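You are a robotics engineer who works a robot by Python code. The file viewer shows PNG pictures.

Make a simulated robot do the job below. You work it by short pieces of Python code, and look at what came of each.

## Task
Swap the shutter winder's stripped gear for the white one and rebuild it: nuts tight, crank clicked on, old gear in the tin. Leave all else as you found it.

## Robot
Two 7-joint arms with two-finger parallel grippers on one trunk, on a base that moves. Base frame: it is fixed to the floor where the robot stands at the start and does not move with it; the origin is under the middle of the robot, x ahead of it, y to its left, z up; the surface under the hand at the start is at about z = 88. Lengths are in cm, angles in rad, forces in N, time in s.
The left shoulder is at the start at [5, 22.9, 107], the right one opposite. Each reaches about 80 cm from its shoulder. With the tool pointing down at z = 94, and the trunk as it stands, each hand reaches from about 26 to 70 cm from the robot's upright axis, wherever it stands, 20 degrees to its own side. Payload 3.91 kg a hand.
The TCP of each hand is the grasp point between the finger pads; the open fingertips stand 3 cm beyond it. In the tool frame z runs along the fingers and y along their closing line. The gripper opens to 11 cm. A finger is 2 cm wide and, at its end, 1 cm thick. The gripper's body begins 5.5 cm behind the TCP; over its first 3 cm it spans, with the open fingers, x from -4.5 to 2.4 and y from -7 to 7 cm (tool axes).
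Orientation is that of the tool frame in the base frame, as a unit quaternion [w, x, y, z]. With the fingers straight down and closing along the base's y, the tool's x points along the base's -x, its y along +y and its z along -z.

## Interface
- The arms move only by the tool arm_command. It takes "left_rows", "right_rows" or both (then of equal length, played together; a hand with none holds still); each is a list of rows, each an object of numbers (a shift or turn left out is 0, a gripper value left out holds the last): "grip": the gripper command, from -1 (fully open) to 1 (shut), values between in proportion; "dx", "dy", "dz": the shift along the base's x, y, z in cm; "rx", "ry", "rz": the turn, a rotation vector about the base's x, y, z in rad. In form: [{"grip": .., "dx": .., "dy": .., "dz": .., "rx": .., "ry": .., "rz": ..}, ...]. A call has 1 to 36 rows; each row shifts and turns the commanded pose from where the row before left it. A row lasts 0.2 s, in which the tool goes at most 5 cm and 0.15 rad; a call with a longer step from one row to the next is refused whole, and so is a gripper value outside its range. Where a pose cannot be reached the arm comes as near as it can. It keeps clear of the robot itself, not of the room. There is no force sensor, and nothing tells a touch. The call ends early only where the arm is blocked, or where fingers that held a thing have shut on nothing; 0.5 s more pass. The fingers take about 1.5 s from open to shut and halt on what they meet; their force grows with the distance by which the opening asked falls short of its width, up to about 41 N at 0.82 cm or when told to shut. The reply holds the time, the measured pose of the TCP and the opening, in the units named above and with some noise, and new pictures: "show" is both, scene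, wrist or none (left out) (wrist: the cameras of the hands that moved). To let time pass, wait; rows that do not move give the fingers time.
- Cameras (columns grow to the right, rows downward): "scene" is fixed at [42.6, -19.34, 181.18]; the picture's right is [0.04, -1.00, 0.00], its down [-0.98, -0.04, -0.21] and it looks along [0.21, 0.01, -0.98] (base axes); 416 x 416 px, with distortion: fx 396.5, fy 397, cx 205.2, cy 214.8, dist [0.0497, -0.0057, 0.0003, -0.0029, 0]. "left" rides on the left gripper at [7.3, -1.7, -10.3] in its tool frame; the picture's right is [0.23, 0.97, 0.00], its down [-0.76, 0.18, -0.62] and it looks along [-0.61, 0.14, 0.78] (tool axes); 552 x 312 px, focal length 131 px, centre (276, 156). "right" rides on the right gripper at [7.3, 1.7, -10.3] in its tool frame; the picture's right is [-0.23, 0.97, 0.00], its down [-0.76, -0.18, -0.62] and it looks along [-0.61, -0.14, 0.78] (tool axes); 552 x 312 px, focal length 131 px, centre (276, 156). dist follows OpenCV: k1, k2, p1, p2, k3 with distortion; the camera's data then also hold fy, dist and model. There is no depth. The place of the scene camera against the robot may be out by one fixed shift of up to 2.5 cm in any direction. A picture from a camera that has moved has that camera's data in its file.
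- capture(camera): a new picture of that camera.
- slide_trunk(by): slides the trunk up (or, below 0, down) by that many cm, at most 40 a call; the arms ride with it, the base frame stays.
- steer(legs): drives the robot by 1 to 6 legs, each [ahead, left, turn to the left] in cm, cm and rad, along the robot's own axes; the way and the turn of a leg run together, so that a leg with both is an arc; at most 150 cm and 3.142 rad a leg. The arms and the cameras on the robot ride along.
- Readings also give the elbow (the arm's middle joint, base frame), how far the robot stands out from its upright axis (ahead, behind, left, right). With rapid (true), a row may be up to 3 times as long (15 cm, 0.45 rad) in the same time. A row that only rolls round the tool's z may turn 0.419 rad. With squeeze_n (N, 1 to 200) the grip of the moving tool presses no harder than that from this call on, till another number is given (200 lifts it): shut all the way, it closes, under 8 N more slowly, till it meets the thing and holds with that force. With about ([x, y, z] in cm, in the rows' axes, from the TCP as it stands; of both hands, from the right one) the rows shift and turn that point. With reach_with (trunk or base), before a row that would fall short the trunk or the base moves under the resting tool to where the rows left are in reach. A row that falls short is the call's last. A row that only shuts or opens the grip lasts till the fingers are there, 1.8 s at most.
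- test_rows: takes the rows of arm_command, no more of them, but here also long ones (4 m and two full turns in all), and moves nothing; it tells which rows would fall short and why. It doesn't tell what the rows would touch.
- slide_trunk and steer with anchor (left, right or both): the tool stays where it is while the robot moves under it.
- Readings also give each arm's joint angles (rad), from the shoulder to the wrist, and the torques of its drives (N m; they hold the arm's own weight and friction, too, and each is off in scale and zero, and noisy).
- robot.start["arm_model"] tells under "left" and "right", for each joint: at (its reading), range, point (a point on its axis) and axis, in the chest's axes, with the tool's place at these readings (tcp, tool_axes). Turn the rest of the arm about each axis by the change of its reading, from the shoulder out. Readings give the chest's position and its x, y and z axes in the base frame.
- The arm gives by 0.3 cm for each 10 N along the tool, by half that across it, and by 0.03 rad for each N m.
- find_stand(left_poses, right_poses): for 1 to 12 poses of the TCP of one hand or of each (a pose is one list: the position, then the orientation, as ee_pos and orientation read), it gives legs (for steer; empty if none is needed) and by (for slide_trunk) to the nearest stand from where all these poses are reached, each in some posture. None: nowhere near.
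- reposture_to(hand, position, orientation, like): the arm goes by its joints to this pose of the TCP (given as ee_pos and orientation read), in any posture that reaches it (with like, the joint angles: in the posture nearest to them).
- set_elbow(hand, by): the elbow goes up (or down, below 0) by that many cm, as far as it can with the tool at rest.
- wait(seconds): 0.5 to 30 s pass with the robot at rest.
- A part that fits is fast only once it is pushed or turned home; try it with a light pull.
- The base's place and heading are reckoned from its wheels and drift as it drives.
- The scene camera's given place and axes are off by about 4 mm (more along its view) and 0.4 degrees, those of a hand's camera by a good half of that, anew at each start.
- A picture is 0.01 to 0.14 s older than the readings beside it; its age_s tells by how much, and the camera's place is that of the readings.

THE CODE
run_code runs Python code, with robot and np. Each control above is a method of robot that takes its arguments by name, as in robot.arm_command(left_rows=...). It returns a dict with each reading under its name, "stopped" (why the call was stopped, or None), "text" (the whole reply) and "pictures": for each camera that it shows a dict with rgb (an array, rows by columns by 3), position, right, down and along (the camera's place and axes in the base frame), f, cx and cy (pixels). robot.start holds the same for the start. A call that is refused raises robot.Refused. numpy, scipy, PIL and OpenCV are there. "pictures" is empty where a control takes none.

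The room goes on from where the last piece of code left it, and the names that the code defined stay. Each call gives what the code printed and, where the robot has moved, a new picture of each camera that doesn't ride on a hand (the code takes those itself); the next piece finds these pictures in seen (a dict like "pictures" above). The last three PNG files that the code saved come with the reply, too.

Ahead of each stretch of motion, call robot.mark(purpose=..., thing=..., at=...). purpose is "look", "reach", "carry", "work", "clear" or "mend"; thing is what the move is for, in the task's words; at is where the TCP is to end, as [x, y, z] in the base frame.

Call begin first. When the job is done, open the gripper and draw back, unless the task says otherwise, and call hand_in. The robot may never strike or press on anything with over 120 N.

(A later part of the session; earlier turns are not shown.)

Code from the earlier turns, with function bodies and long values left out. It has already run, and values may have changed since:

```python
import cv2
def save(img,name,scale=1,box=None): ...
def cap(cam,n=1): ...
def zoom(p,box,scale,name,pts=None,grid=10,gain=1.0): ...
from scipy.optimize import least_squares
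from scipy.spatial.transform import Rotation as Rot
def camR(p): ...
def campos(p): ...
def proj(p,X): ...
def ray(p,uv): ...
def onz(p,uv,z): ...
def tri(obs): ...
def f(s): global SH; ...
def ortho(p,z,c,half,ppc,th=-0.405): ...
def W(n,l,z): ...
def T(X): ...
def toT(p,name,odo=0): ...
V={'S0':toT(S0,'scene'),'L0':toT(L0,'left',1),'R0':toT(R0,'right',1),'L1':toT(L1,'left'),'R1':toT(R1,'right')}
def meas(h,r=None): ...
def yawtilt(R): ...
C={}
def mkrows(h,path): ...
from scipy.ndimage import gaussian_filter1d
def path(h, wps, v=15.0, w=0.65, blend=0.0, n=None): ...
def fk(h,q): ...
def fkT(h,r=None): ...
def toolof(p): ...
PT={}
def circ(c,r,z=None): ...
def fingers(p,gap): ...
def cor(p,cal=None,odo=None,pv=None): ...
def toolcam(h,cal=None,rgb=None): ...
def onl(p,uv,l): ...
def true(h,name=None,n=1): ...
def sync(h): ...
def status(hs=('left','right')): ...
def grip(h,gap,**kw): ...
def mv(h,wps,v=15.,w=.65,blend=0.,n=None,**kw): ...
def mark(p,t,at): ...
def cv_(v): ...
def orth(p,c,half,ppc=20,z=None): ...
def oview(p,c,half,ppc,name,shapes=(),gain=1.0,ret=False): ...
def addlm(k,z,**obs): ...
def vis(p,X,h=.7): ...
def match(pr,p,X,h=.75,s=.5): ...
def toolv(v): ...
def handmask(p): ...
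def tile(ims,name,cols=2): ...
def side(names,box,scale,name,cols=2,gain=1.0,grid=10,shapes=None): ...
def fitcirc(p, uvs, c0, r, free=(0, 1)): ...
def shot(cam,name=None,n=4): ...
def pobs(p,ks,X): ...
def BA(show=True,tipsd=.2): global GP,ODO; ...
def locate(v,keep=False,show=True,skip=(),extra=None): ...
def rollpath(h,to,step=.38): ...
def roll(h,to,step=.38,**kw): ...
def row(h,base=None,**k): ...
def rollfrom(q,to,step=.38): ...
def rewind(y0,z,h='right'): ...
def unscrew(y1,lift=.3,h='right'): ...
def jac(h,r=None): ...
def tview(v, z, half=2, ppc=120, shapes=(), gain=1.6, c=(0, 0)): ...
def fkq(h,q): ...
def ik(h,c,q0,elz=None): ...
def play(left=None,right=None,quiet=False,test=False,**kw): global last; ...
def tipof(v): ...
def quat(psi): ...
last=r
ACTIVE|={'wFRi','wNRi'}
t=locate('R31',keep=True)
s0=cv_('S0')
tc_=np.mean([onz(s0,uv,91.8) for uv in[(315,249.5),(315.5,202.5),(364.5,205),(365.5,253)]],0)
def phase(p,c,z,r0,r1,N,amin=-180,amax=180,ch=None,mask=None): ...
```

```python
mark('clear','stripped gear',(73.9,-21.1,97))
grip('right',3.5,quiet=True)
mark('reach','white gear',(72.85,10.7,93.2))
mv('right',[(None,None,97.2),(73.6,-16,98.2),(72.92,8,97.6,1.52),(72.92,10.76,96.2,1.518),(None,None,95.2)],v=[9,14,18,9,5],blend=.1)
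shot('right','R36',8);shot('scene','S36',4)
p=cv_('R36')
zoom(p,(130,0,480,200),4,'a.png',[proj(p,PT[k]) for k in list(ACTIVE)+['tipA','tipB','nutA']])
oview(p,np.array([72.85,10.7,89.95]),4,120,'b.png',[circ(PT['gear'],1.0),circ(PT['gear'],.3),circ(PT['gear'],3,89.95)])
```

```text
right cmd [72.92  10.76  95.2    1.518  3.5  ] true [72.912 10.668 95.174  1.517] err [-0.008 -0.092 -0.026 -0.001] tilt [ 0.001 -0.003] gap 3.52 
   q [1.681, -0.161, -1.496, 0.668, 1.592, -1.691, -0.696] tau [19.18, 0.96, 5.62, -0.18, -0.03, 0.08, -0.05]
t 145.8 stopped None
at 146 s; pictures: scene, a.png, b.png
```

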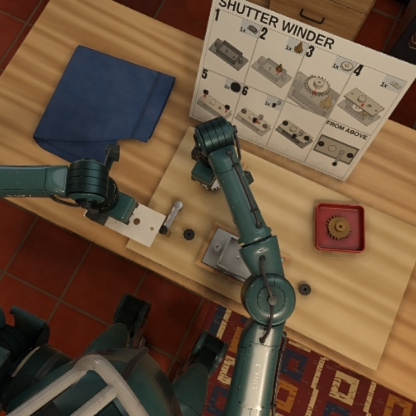

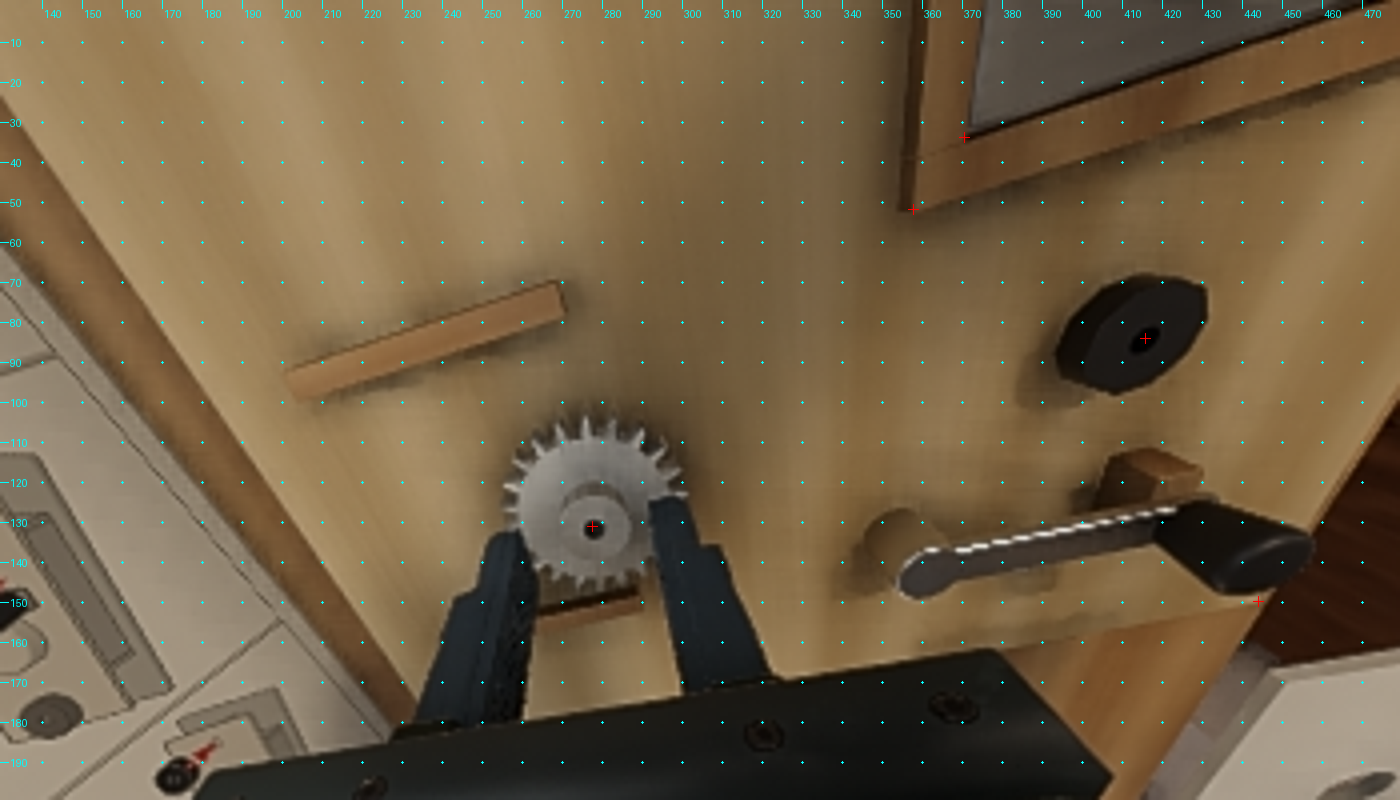

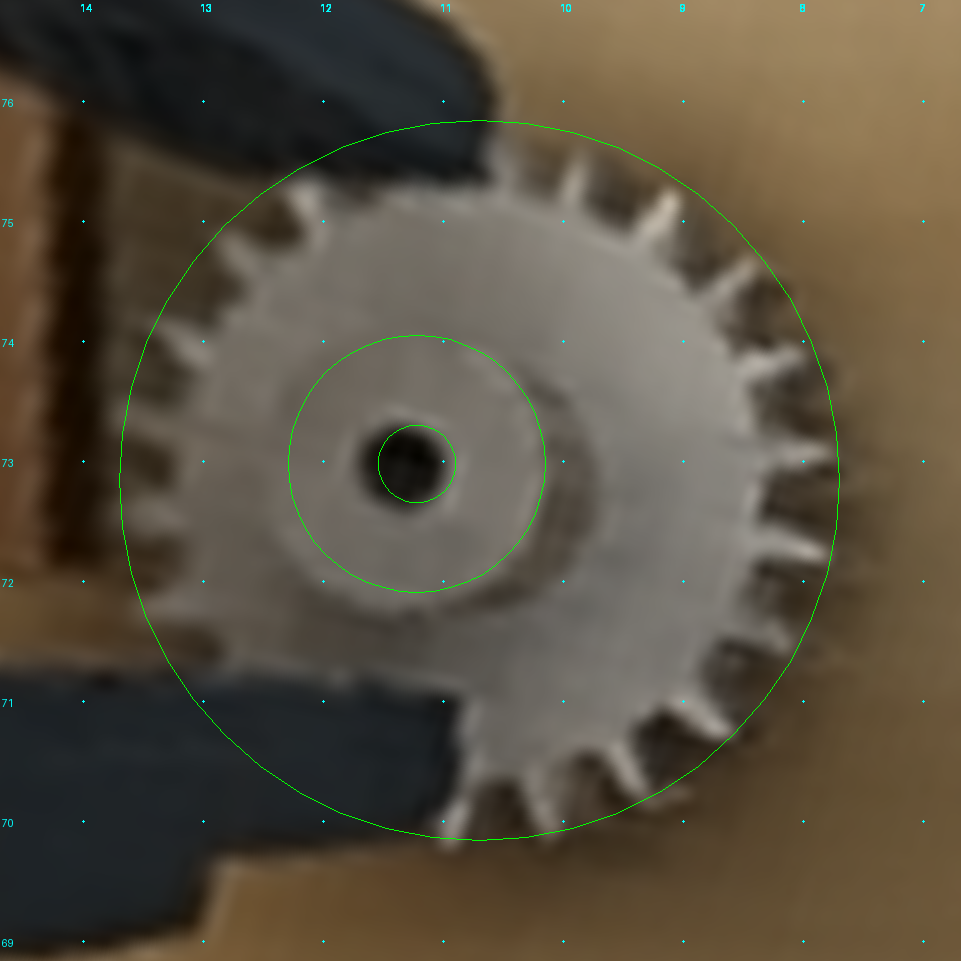

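```python
mv('right',[(72.81,10.86,94.4),(None,None,93.19)],v=3,quiet=True)
grip('right',0);shot('right','R37',8)
mark('carry','white gear',(57.98,-2.8,94.0))
mv('right',[(None,None,97.5),(70,8.3,99.3),(59,-1.9,99.3,1.56),(58.0,-2.76,98.5),(None,None,96.4)],v=[7,12,14,7,4],blend=.1)
shot('right','R38',8);shot('left','L38',6);locate('R38')
side(['R33','R38'],(215,20,335,185),6,'a.png',gain=1.5)
tile([tview(v,2.24,3.5,70,shapes=[circ((0,0,-2.24),1.),circ((0,0,-2.24),.33),circ((0,0,-3.26),3)]) for v in('R33','R37','R38')],'b.png',3)
side(['L33','L38'],(385,80,530,170),5,'c.png',gain=1.5)
def darkc(v,uv,r=4):
    g=V[v]['rgb'].astype(float).sum(2);u,w=np.round(uv).astype(int);a=g[w-r:w+r+1,u-r:u+r+1];yy,xx=np.mgrid[-r:r+1,-r:r+1]
    ring=np.median(a[np.hypot(xx,yy)>r-.6]);m=np.clip((ring-a)/(ring-a.min()),.15,.6)-.15;return np.array([u+(m*xx).sum()/m.sum(),w+(m*yy).sum()/m.sum()])
def intool(h,uv,z):
    o,d=ray(toolcam(h),uv);return o+d*(z-o[2])/d[2]
for v in('R34','R35','R37','R38'):uv=darkc(v,(277,140));print(v,uv,intool('right',uv,2.24))
X,R=toolv('R38');c=X+R@(intool('right',darkc('R38',(277,140)),2.24)+[0,0,1.02]);print(c)
print('gear',phase(cv_('R38'),c,c[2],2.55,2.8,22,-150,-30),'pinion',phase(cv_('R38'),(57.88,-6.87),90.75,1.1,1.35,10,-190,10,ch=[1,0,-1]))
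```

```text
right cmd [72.81  10.86  93.19   1.518  0.   ] true [72.936 10.749 93.386  1.518] err [ 0.126 -0.111  0.196 -0.   ] tilt [ 0.001 -0.001] gap 2.0 
   q [1.646, -0.154, -1.503, 0.691, 1.573, -1.663, -0.684] tau [18.78, 0.96, 5.83, -0.33, 0.03, 0.04, -0.06]
t 147.8 stopped None
right cmd [58.   -2.76 96.4   1.56  0.  ] true [57.889 -2.816 96.654  1.564] err [-0.111 -0.056  0.254  0.004] tilt [ 0.002 -0.003] gap 2.0 
   q [1.658, 0.536, -1.408, 1.836, 1.698, -1.752, -0.262] tau [15.49, 0.72, 9.23, -0.87, 0.0, 0.03, -0.04]
t 151.2 stopped None
R38 4 lm {} pv [-0.035 -0.142  0.098] -> tip [57.91  -2.88  96.485  1.563] tip-cmd [-0.09  -0.12   0.085  0.003]
R34 [277.327 140.029] [-0.081  0.003  2.24 ]
R35 [277.363 140.043] [-0.084  0.006  2.24 ]
R37 [276.851 140.116] [-0.08  -0.051  2.24 ]
R38 [278.461 140.661] [-0.19   0.107  2.24 ]
[57.804 -2.69  93.225]
gear (np.float64(2.659808246337366), np.float64(16.428917675618262), np.float64(23.921539609275055)) pinion (np.float64(16.499826317466635), np.float64(21.29705235680897), np.float64(16.28427954444493))
at 151 s; pictures: scene, a.png, b.png, c.png
```

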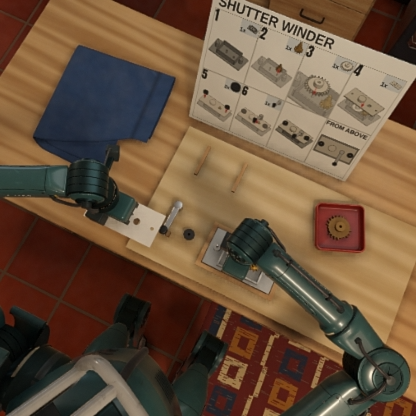

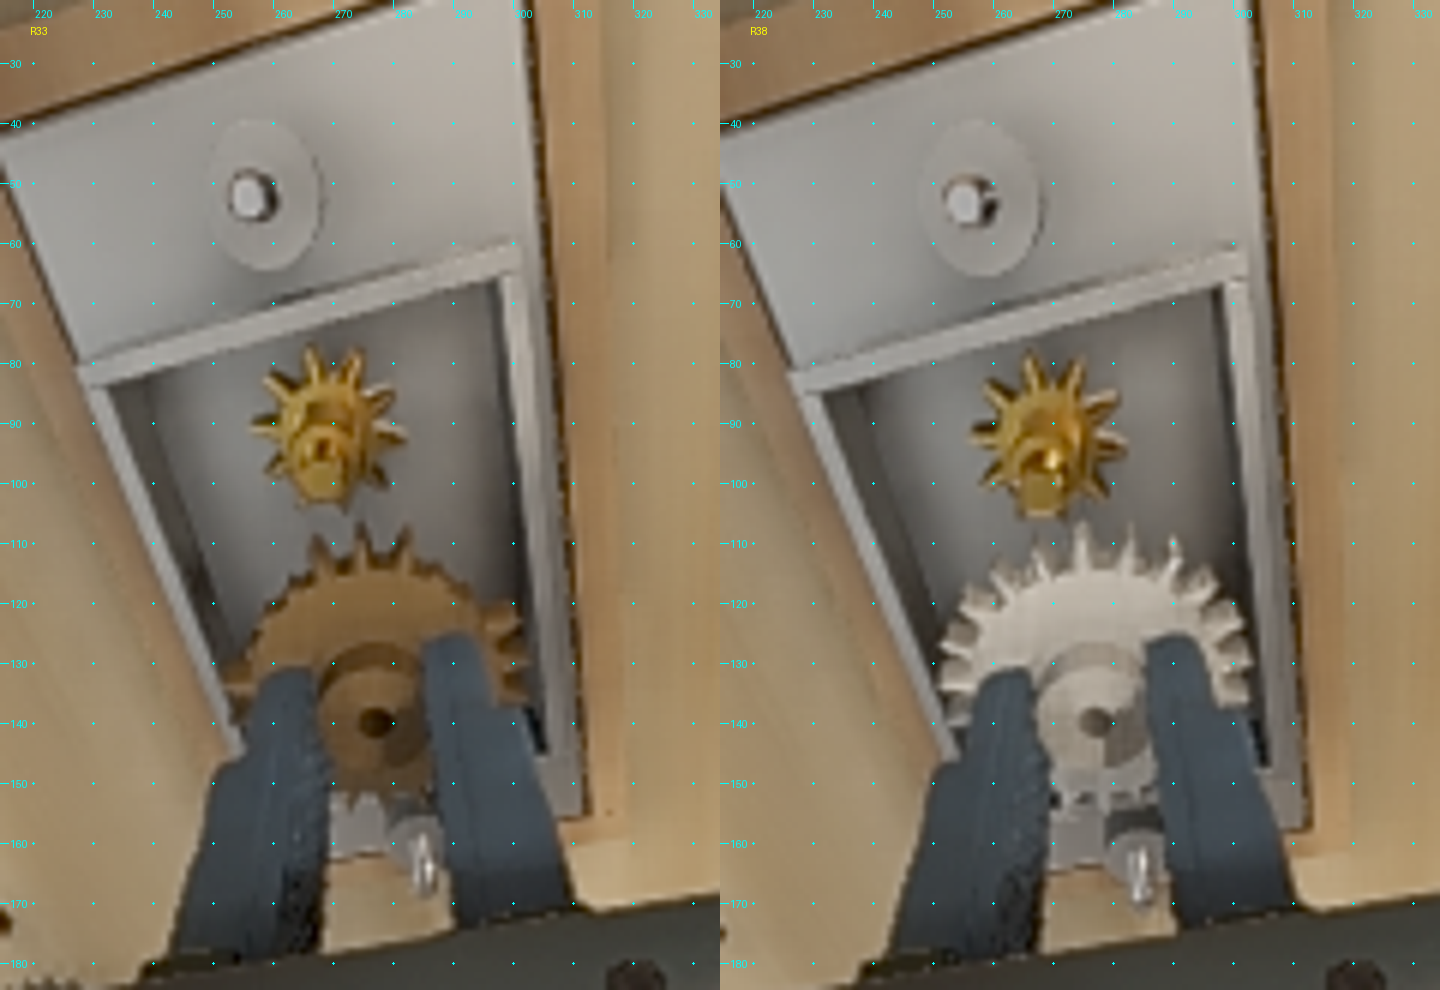

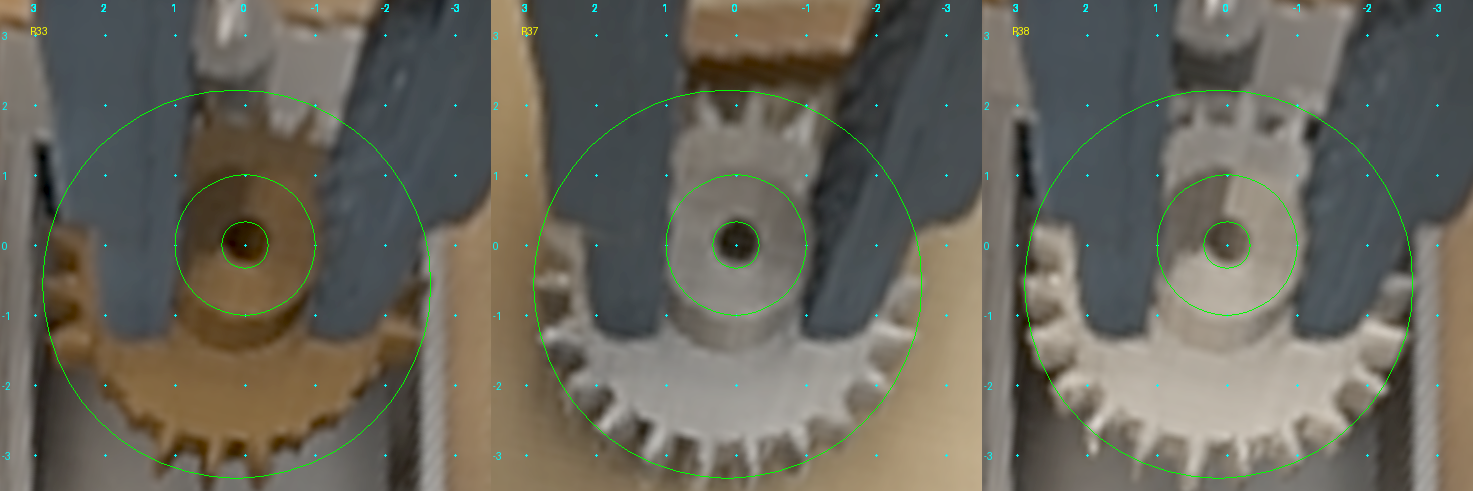

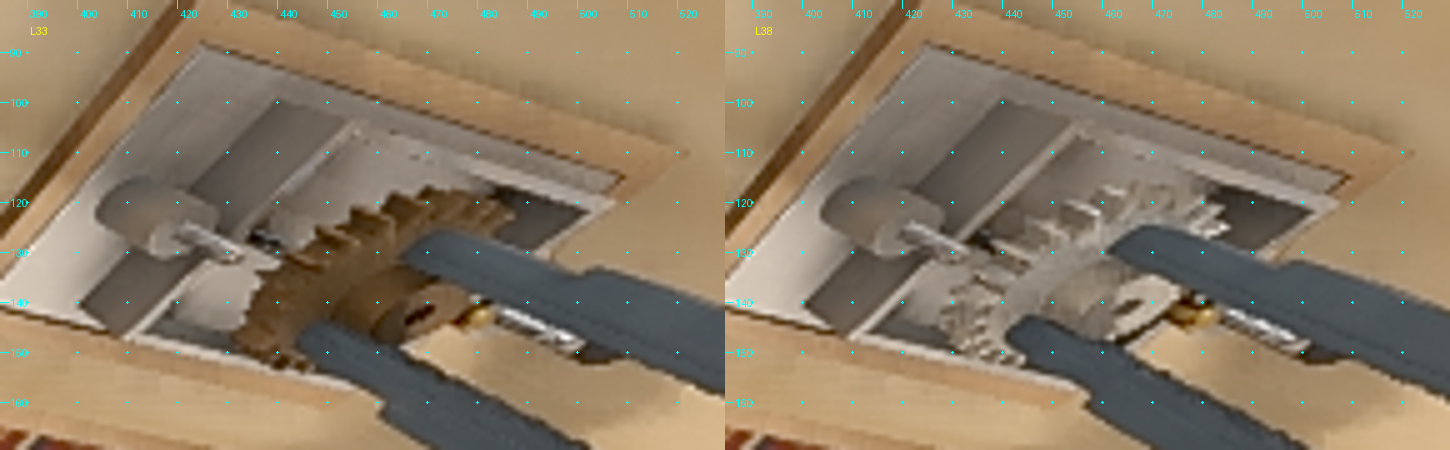

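```python
def fz(h,ref,r=None):
    # upward force on the hand from the change of joint torques against a free reading
    r=r or last;J=jac(h,r)[:6];d=(np.array(r[h+'_joint torques'])-np.array(ref))[:6];w=np.array([1,1,1,1,3,3])
    return -np.linalg.lstsq(J*w[:,None],d*w,rcond=None)[0]
ref=[15.5,0,9.25,-1.0,0,0,0]
mv('right',[(58.05,-2.72,96.15),(None,None,95.25)],v=1.3)
f=fz('right',ref);print('force',f);shot('right','R39');locate('R39')
if f[2]<5:
    mv('right',[(58.02,-2.74,94.45)],v=1.3);f=fz('right',ref);print('force',f);shot('right','R39');locate('R39')
    if f[2]<5:
        mv('right',[(None,None,93.75)],v=1.3);f=fz('right',ref);print('force',f)
shot('right','R40',6);shot('left','L40');locate('R40')
side(['R32','R40'],(215,20,335,185),6,'a.png',gain=1.5)
side(['L30','L40'],(385,80,530,170),5,'c.png',gain=1.5)
```

```text
right cmd [58.05 -2.72 95.25  1.56  0.  ] true [57.99  -2.799 95.383  1.565] err [-0.06  -0.079  0.133  0.005] tilt [-0.002 -0.002] gap 2.0 
   q [1.639, 0.536, -1.419, 1.838, 1.679, -1.737, -0.265] tau [15.01, 1.3, 9.13, -1.34, -0.43, -0.09, -0.08]
t 152.6 stopped None
force [-2.069  1.425  1.251]
R39 4 lm {} pv [-0.013 -0.012 -0.007] -> tip [57.997 -2.815 95.381  1.566] tip-cmd [-0.053 -0.095  0.131  0.006]
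right cmd [58.02 -2.74 94.45  1.56  0.  ] true [58.014 -2.741 94.6    1.565] err [-0.006 -0.001  0.15   0.005] tilt [ 0.    -0.003] gap 2.0 
   q [1.623, 0.539, -1.428, 1.847, 1.66, -1.724, -0.262] tau [15.15, 0.6, 9.3, -0.68, -0.03, 0.01, -0.05]
t 154.1 stopped None
force [-0.061  0.344  0.473]
R39 4 lm {} pv [ 0.029 -0.105 -0.013] -> tip [57.965 -2.837 94.537  1.565] tip-cmd [-0.055 -0.097  0.087  0.005]
right cmd [58.02 -2.74 93.75  1.56  0.  ] true [57.935 -2.784 94.028  1.565] err [-0.085 -0.044  0.278  0.005] tilt [-0.001 -0.003] gap 2.0 
   q [1.613, 0.541, -1.433, 1.848, 1.649, -1.716, -0.262] tau [13.32, -0.2, 7.49, -0.79, 0.04, 0.0, -0.05]
t 155.2 stopped None
force [ 0.253 -0.144  5.76 ]
R40 4 lm {} pv [-0.033 -0.006 -0.038] -> tip [57.961 -2.82  94.055  1.566] tip-cmd [-0.059 -0.08   0.305  0.006]
at 155 s; pictures: scene, a.png, c.png
```

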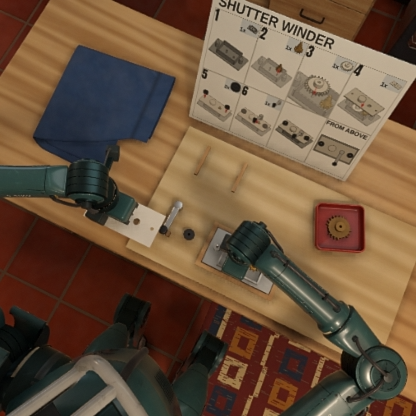

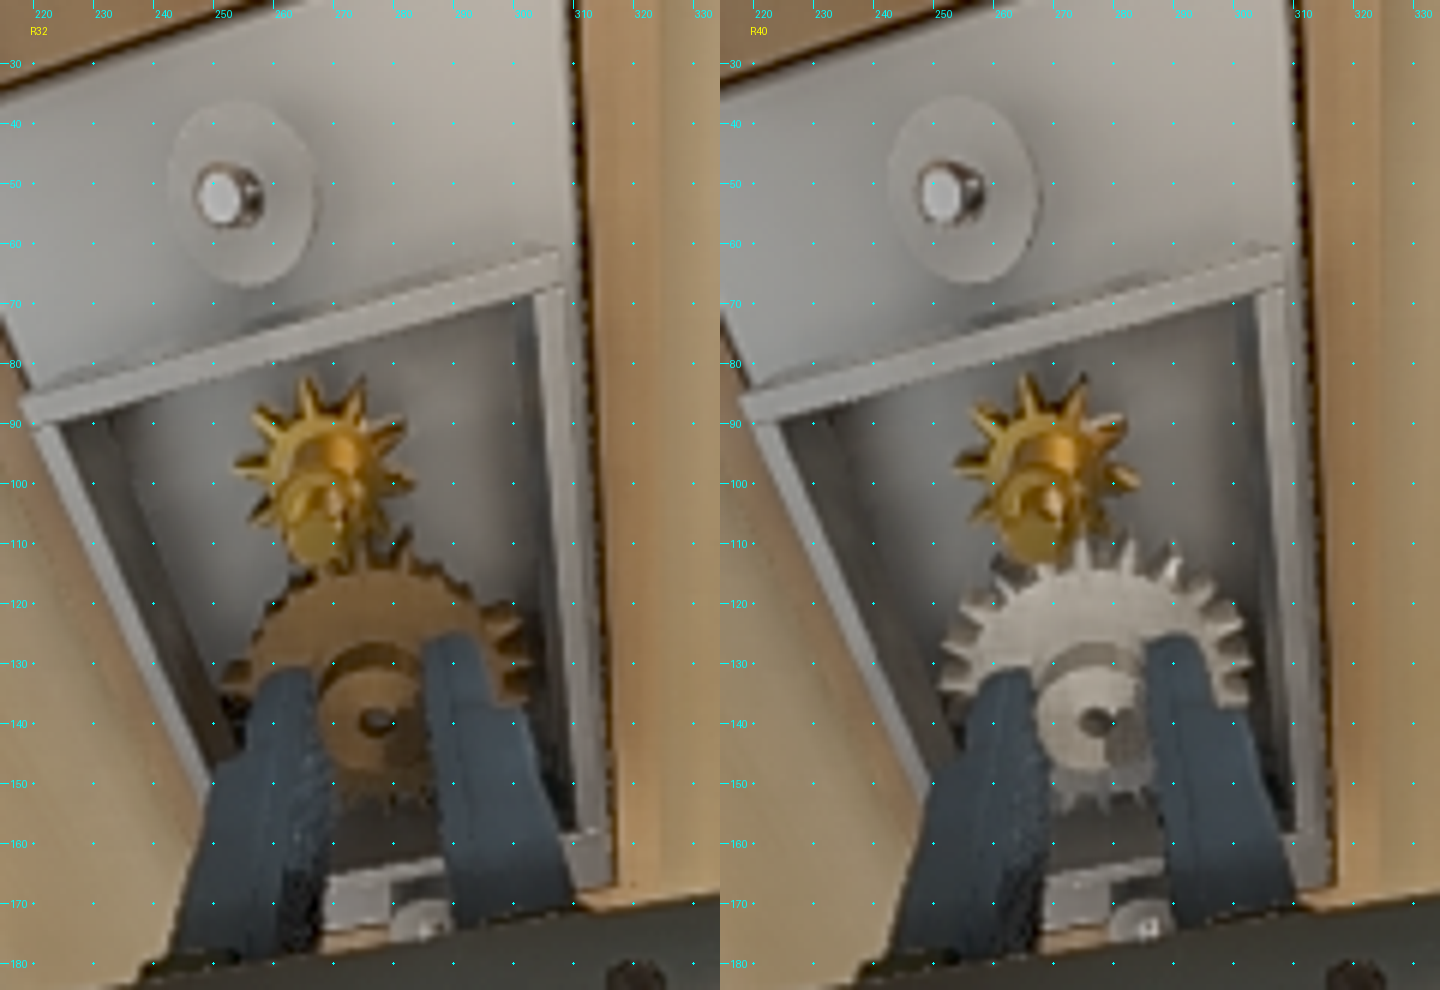

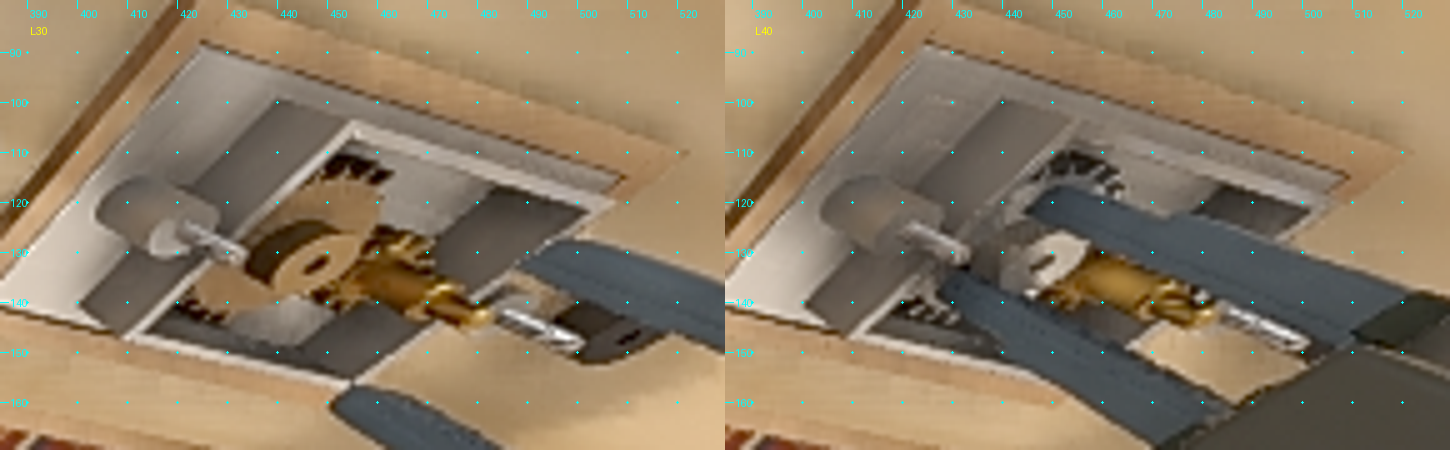

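```python
mark('work','white gear',(57.98,-2.8,94.0))
mv('right',[(None,None,93.48)],v=1.5);print(fz('right',ref));shot('right','R41');locate('R41')
mark('clear','white gear',(57.98,-2.8,99))
a=row('right',z=93.9);play(right=[a,row('right',a,g=3.2)],quiet=True)
mv('right',[(None,None,99)],v=9,quiet=True)
shot('right','R42',6);shot('left','L42',6);locate('R42')
side(['R30','R42'],(215,20,335,185),6,'a.png',gain=1.5)
side(['L30','L42'],(385,80,530,170),5,'b.png',gain=1.5)
side(['L30','L42'],(195,55,395,185),3.7,'c.png')
```

```text
right cmd [58.02 -2.74 93.48  1.56  0.  ] true [57.927 -2.786 94.03   1.566] err [-0.093 -0.046  0.55   0.006] tilt [-0.001 -0.003] gap 2.0 
   q [1.613, 0.541, -1.431, 1.848, 1.649, -1.716, -0.264] tau [10.09, -0.59, 4.69, -0.56, -0.13, 0.2, -0.04]
t 156.0 stopped None
[-0.698 -1.096 15.069]
R41 4 lm {} pv [-0.039 -0.002 -0.032] -> tip [57.962 -2.817 94.054  1.566] tip-cmd [-0.058 -0.077  0.574  0.006]
R42 5 lm {} pv [-0.028 -0.034  0.057] -> tip [57.965 -2.736 99.021  1.566] tip-cmd [-0.055  0.004  0.021  0.006]
at 158 s; pictures: scene, a.png, b.png, c.png
```

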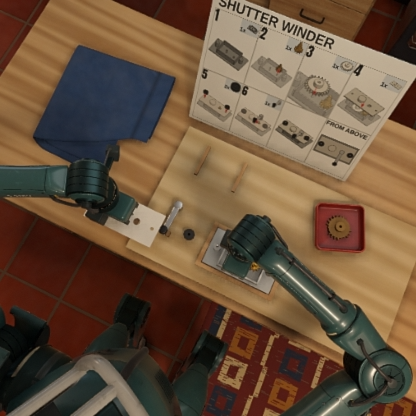

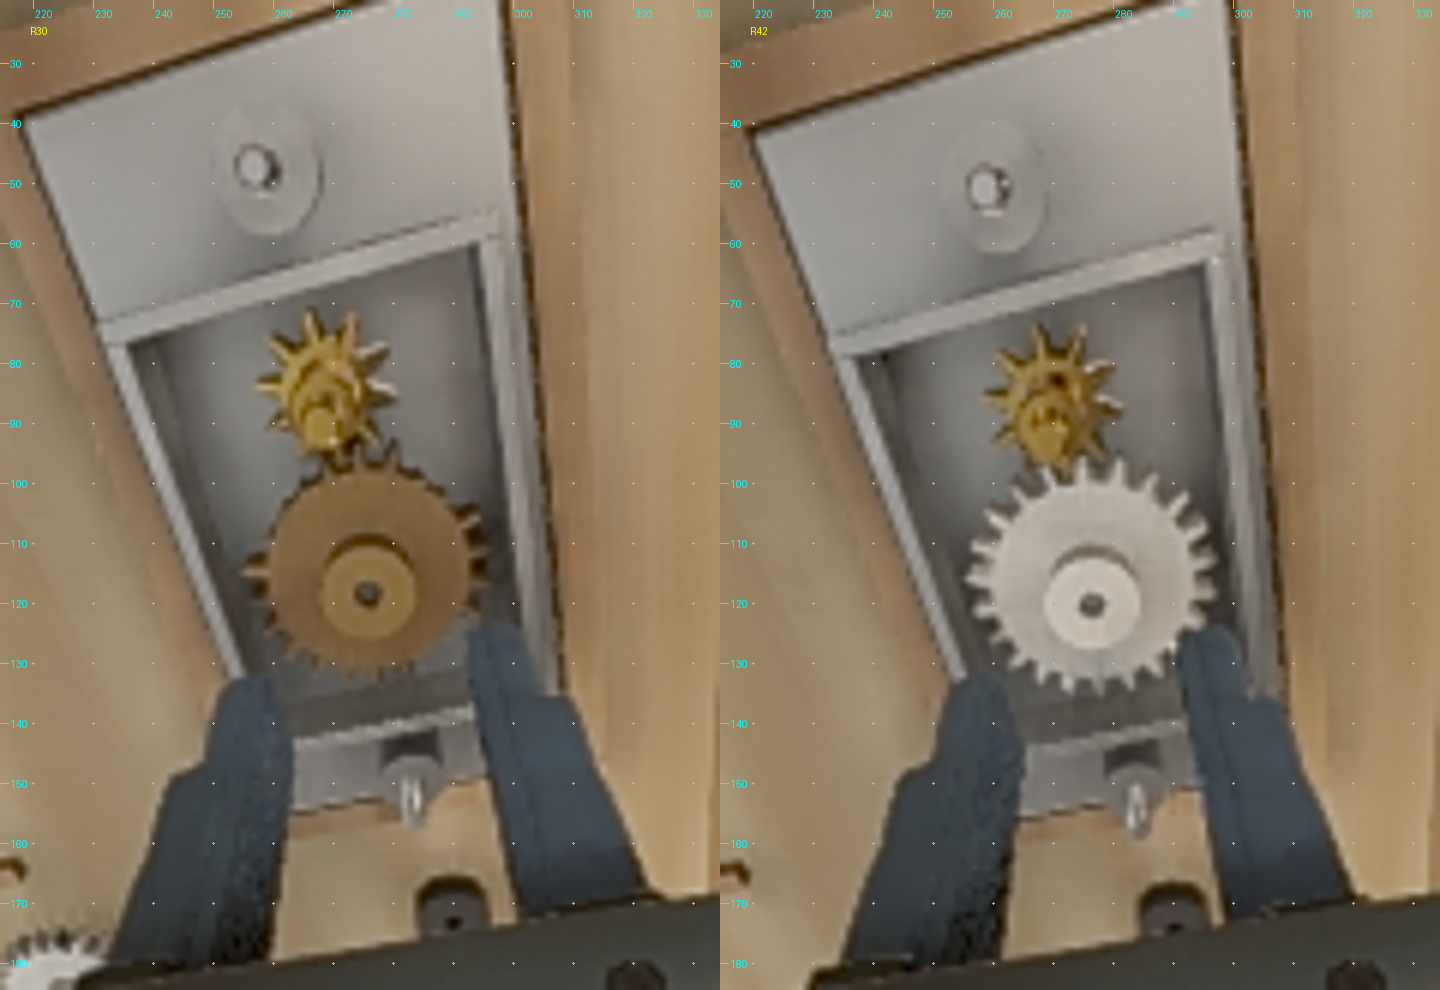

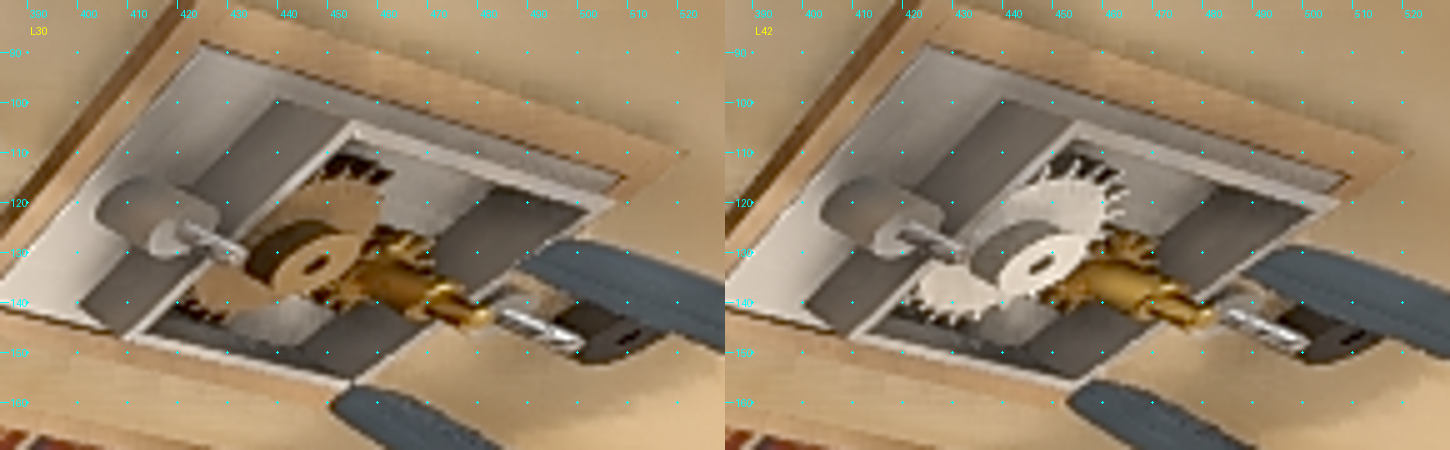

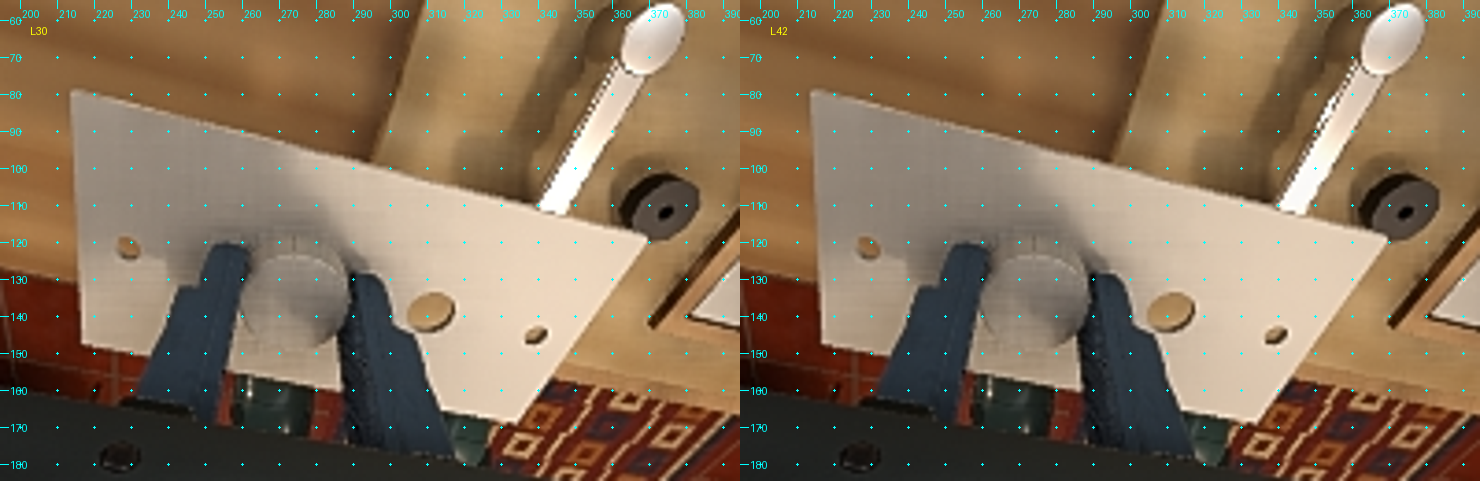

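```python
mark('carry','cover',(58,-2.39,95.65))
pr=path('right',[(57.85,-17,99,2.7,3.6),(57.85,-22,97,3.7)],v=12,w=.7,blend=.12)
pl=path('left',[(57.7,1,100.4),(58,-2.39,99.3),(None,None,97.95)],v=[10,7,4],blend=.12,n=len(pr)+2)
play(pl,pr)
shot('left','L43',8);shot('right','R43',4)
def shift(va,vb,uv,r=7):
    a=cv2.cvtColor(V[va]['rgb'],cv2.COLOR_RGB2GRAY).astype(np.float32);b=cv2.cvtColor(V[vb]['rgb'],cv2.COLOR_RGB2GRAY).astype(np.float32)
    u,w=map(int,uv);Wm=np.float32([[1,0,u-r],[0,1,w-r]])
    cc,Wm=cv2.findTransformECC(a[w-r:w+r+1,u-r:u+r+1].copy(),b,Wm,cv2.MOTION_TRANSLATION,(3,100,1e-5),None,3)
    return Wm[:,2]-[u-r,w-r],cc
def relpose(va,vb,pts):
    pa=cv_(va);X=[];U=[]
    for uv,z,r in pts:
        try: d,cc=shift(va,vb,uv,r)
        except Exception as e: print(uv,'fail');continue
        print(uv,d,round(cc,3));X.append(onz(pa,uv,z));U.append(np.array(uv)+d)
    tip=tipof(va)[:3]-[0,0,3]
    def res(x):
        q=dict(pa);Rr=Rot.from_rotvec(x[3:]).as_matrix();q['position']=Rr@(pa['position']-tip)+tip+x[:3]
        for k in('right','down','along'):q[k]=Rr@pa[k]
        return np.r_[(proj(q,X)-U).ravel()/.15,x[3:5]/.002,x[5]/.01]
    return least_squares(res,np.zeros(6),x_scale=[.1]*3+[.003]*3).x
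CP=[((225,65),89.7,7),((354,101),89.7,6),((334,104),91.9,5),((379,139),90.45,12),((256,81),91.5,4)]
print(relpose('L29','L43',CP));print('cover in hand',[shift('L28','L43',uv,4)[0] for uv in[(216,147),(334,168),(368,119)]])
side(['L29','L43'],(195,35,395,185),3.7,'a.png',gain=1.1)
zoom(V['R43'],(0,0,350,200),4,'b.png')
```

```text
left cmd [58.    -2.39  97.95   3.125  0.   ] true [57.899 -2.504 97.729  3.13 ] err [-0.101 -0.114 -0.221  0.005] tilt [-0.002 -0.003] gap 3.02 
   q [1.951, -0.021, -1.721, 1.384, -1.164, 1.492, 1.367] tau [13.69, 2.04, 6.25, -2.93, 0.0, -0.07, 0.0]
right cmd [ 57.85 -22.    97.     3.7    3.6 ] true [ 57.585 -22.011  97.118   3.702] err [-0.265 -0.011  0.118  0.002] tilt [-0.004  0.001] gap 3.55 
   q [1.604, 1.059, -1.319, 1.911, 1.686, -1.833, -2.848] tau [13.1, -0.46, 9.19, -0.54, 0.01, -0.01, -0.01]
t 162.3 stopped None
(225, 65) [-1.296  0.677] 0.983
(354, 101) [-1.288  0.815] 0.961
(334, 104) [-0.578 -0.716] 0.898
(379, 139) [-0.526  0.498] 0.975
(256, 81) [-1.13   0.375] 0.953
[ 0.038 -0.114 -0.056 -0.    -0.004 -0.001]
cover in hand [array([-0.072, -0.291]), array([ 0.567, -0.195]), array([-0.271, -0.738])]
at 162 s; pictures: scene, a.png, b.png
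```

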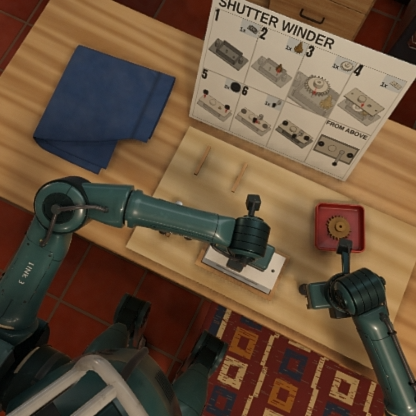

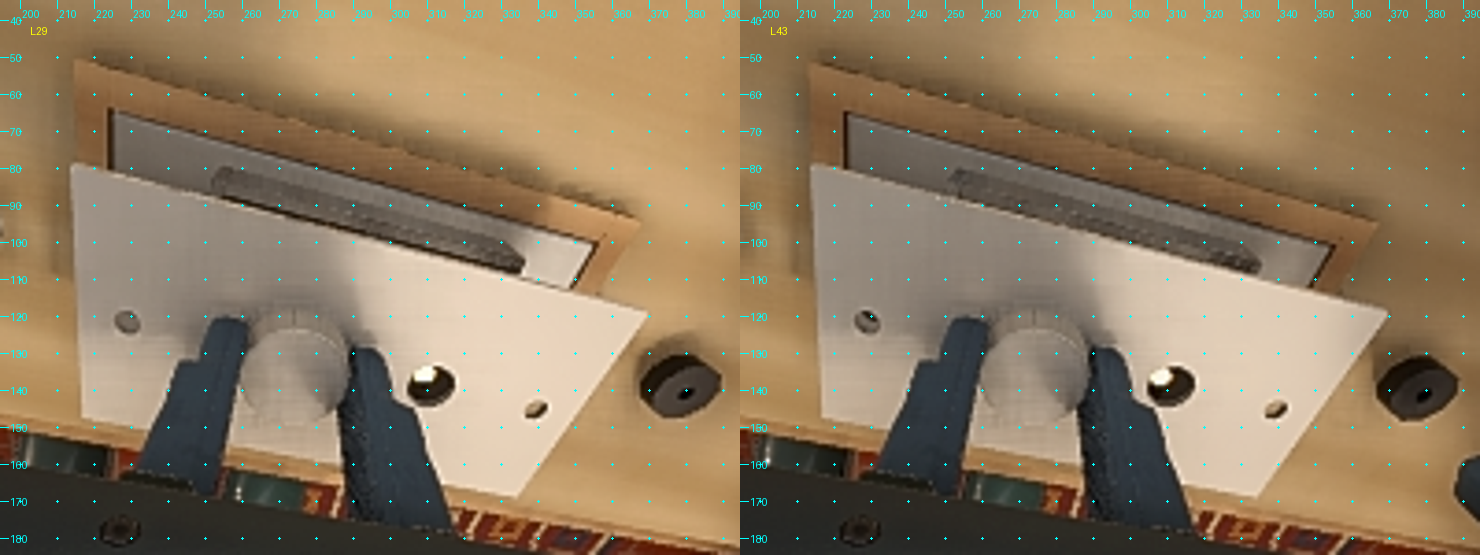

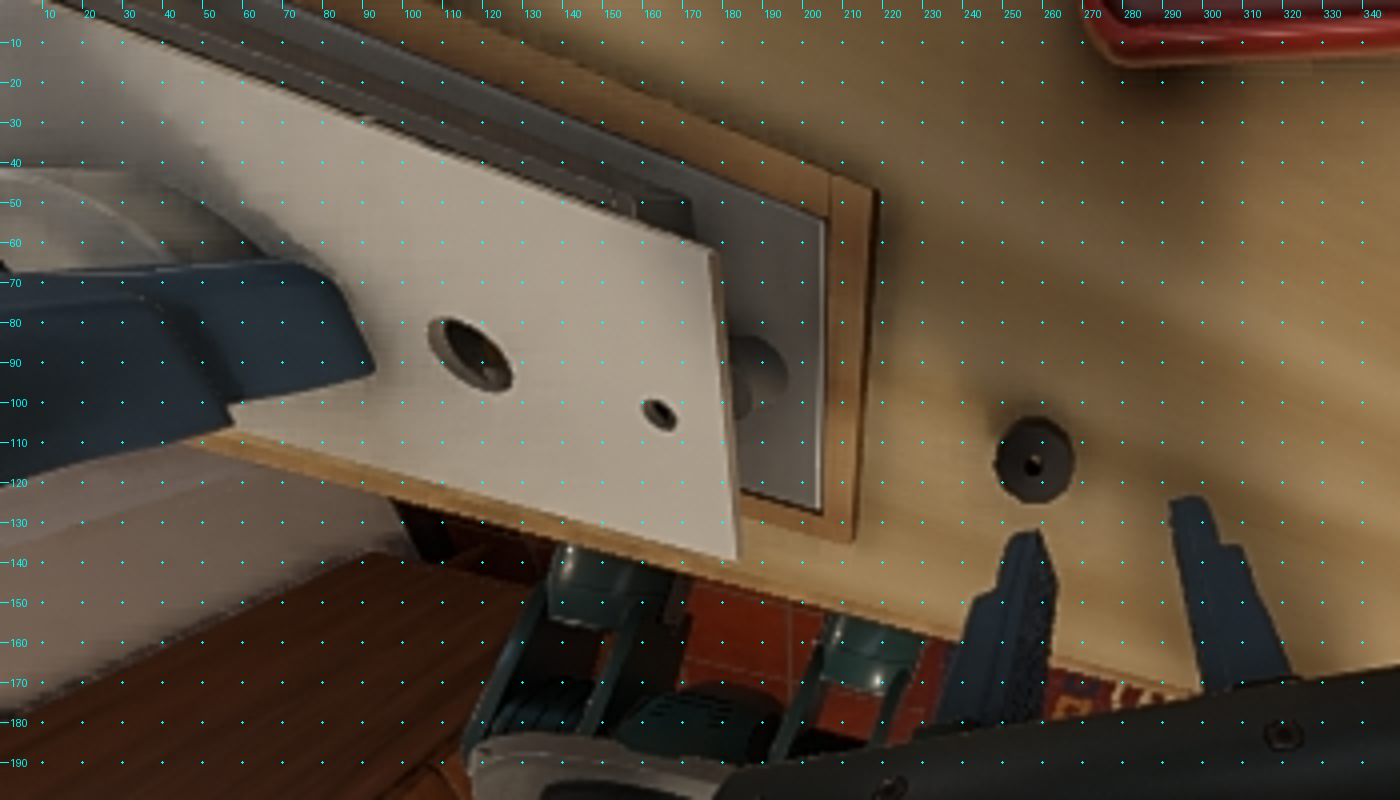

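```python
refL=[13.55,2.1,6.2,-2.65,0,0,0]
mv('left',[(57.98,-2.30,97.7),(None,None,97.1)],v=1.0)
f=fz('left',refL);print('force',f)
shot('left','L44',6);shot('right','R44',4)
zoom(V['L44'],(205,95,365,175),9,'a.png',gain=1.1)
zoom(V['R44'],(90,55,220,145),9,'b.png',gain=1.2)
```

```text
left cmd [57.98  -2.3   97.1    3.125  0.   ] true [57.797 -2.366 96.974  3.129] err [-0.183 -0.066 -0.126  0.004] tilt [-0.002 -0.002] gap 3.02 
   q [1.941, -0.016, -1.73, 1.4, -1.175, 1.478, 1.374] tau [13.05, 1.69, 5.64, -2.6, 0.08, 0.02, 0.0]
t 163.7 stopped None
force [0.284 0.019 1.543]
at 164 s; pictures: scene, a.png, b.png
```

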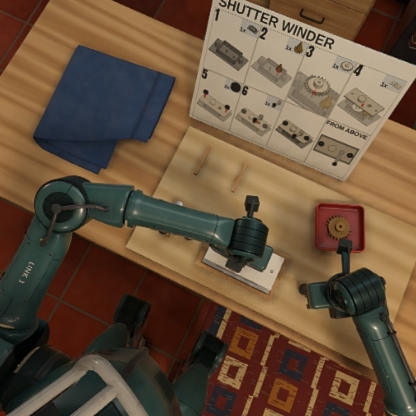

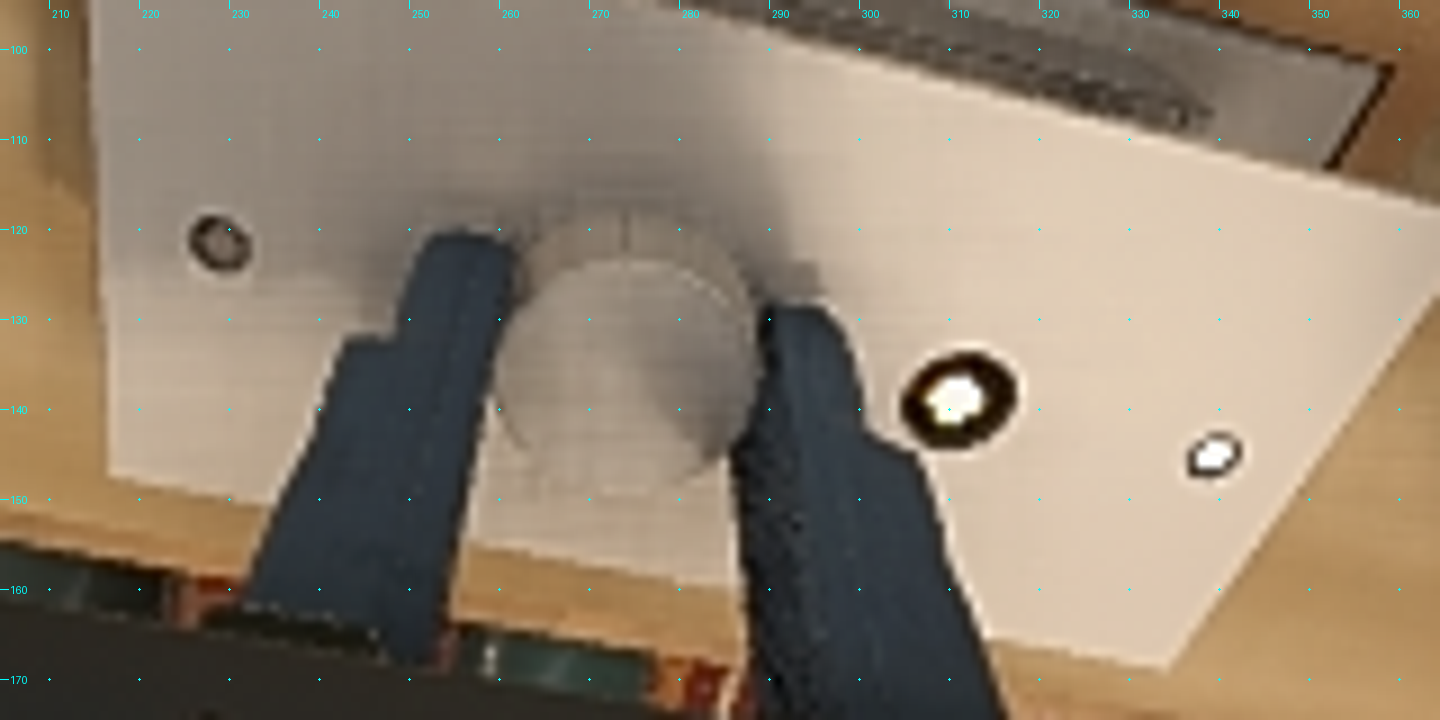

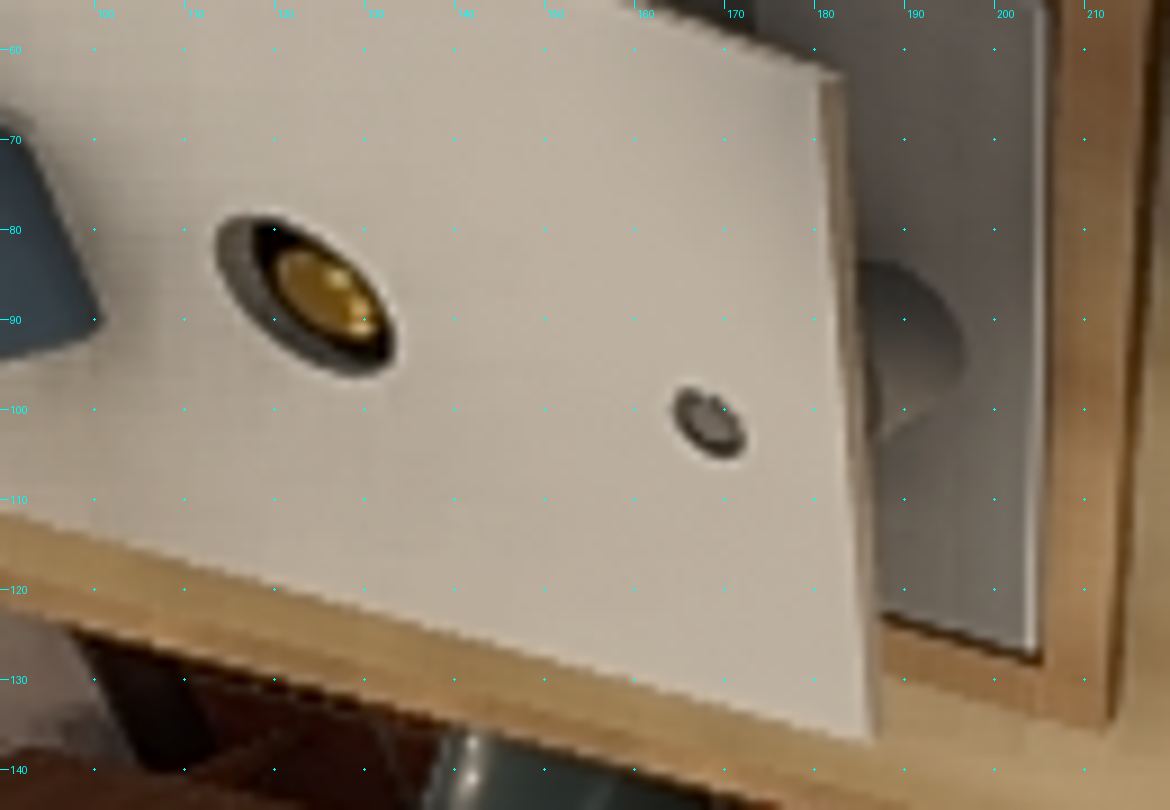

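```python
mv('left',[(57.99,-2.33,95.45)],v=1.6)
f=fz('left',refL);print('force',f)
shot('left','L45',6);shot('right','R45',4)
print(relpose('L28','L45',[((218,66),89.7,7),((363,106),89.7,6),((389,147),90.45,13),((226,124),93,6),((341,148),93,6)]))
side(['L28','L45'],(195,35,395,185),3.7,'a.png',gain=1.1)
zoom(V['R45'],(0,0,300,170),4.5,'b.png',gain=1.2)
```

```text
left cmd [57.99  -2.33  95.45   3.125  0.   ] true [58.047 -2.375 95.553  3.13 ] err [ 0.057 -0.045  0.103  0.005] tilt [-0.001 -0.004] gap 3.02 
   q [1.918, -0.017, -1.747, 1.41, -1.194, 1.454, 1.381] tau [10.7, 0.8, 4.03, -1.62, -0.1, -0.19, -0.02]
t 165.4 stopped None
force [-0.35   1.079  8.198]
(218, 66) [0.022 0.474] 0.995
(363, 106) [-0.679  0.604] 0.844
(389, 147) [-0.08   0.091] 0.971
(226, 124) [-0.172  0.345] 0.975
(341, 148) [-0.166  0.127] 0.987
[ 0.045 -0.013  0.01   0.001 -0.002 -0.   ]
at 165 s; pictures: scene, a.png, b.png
```

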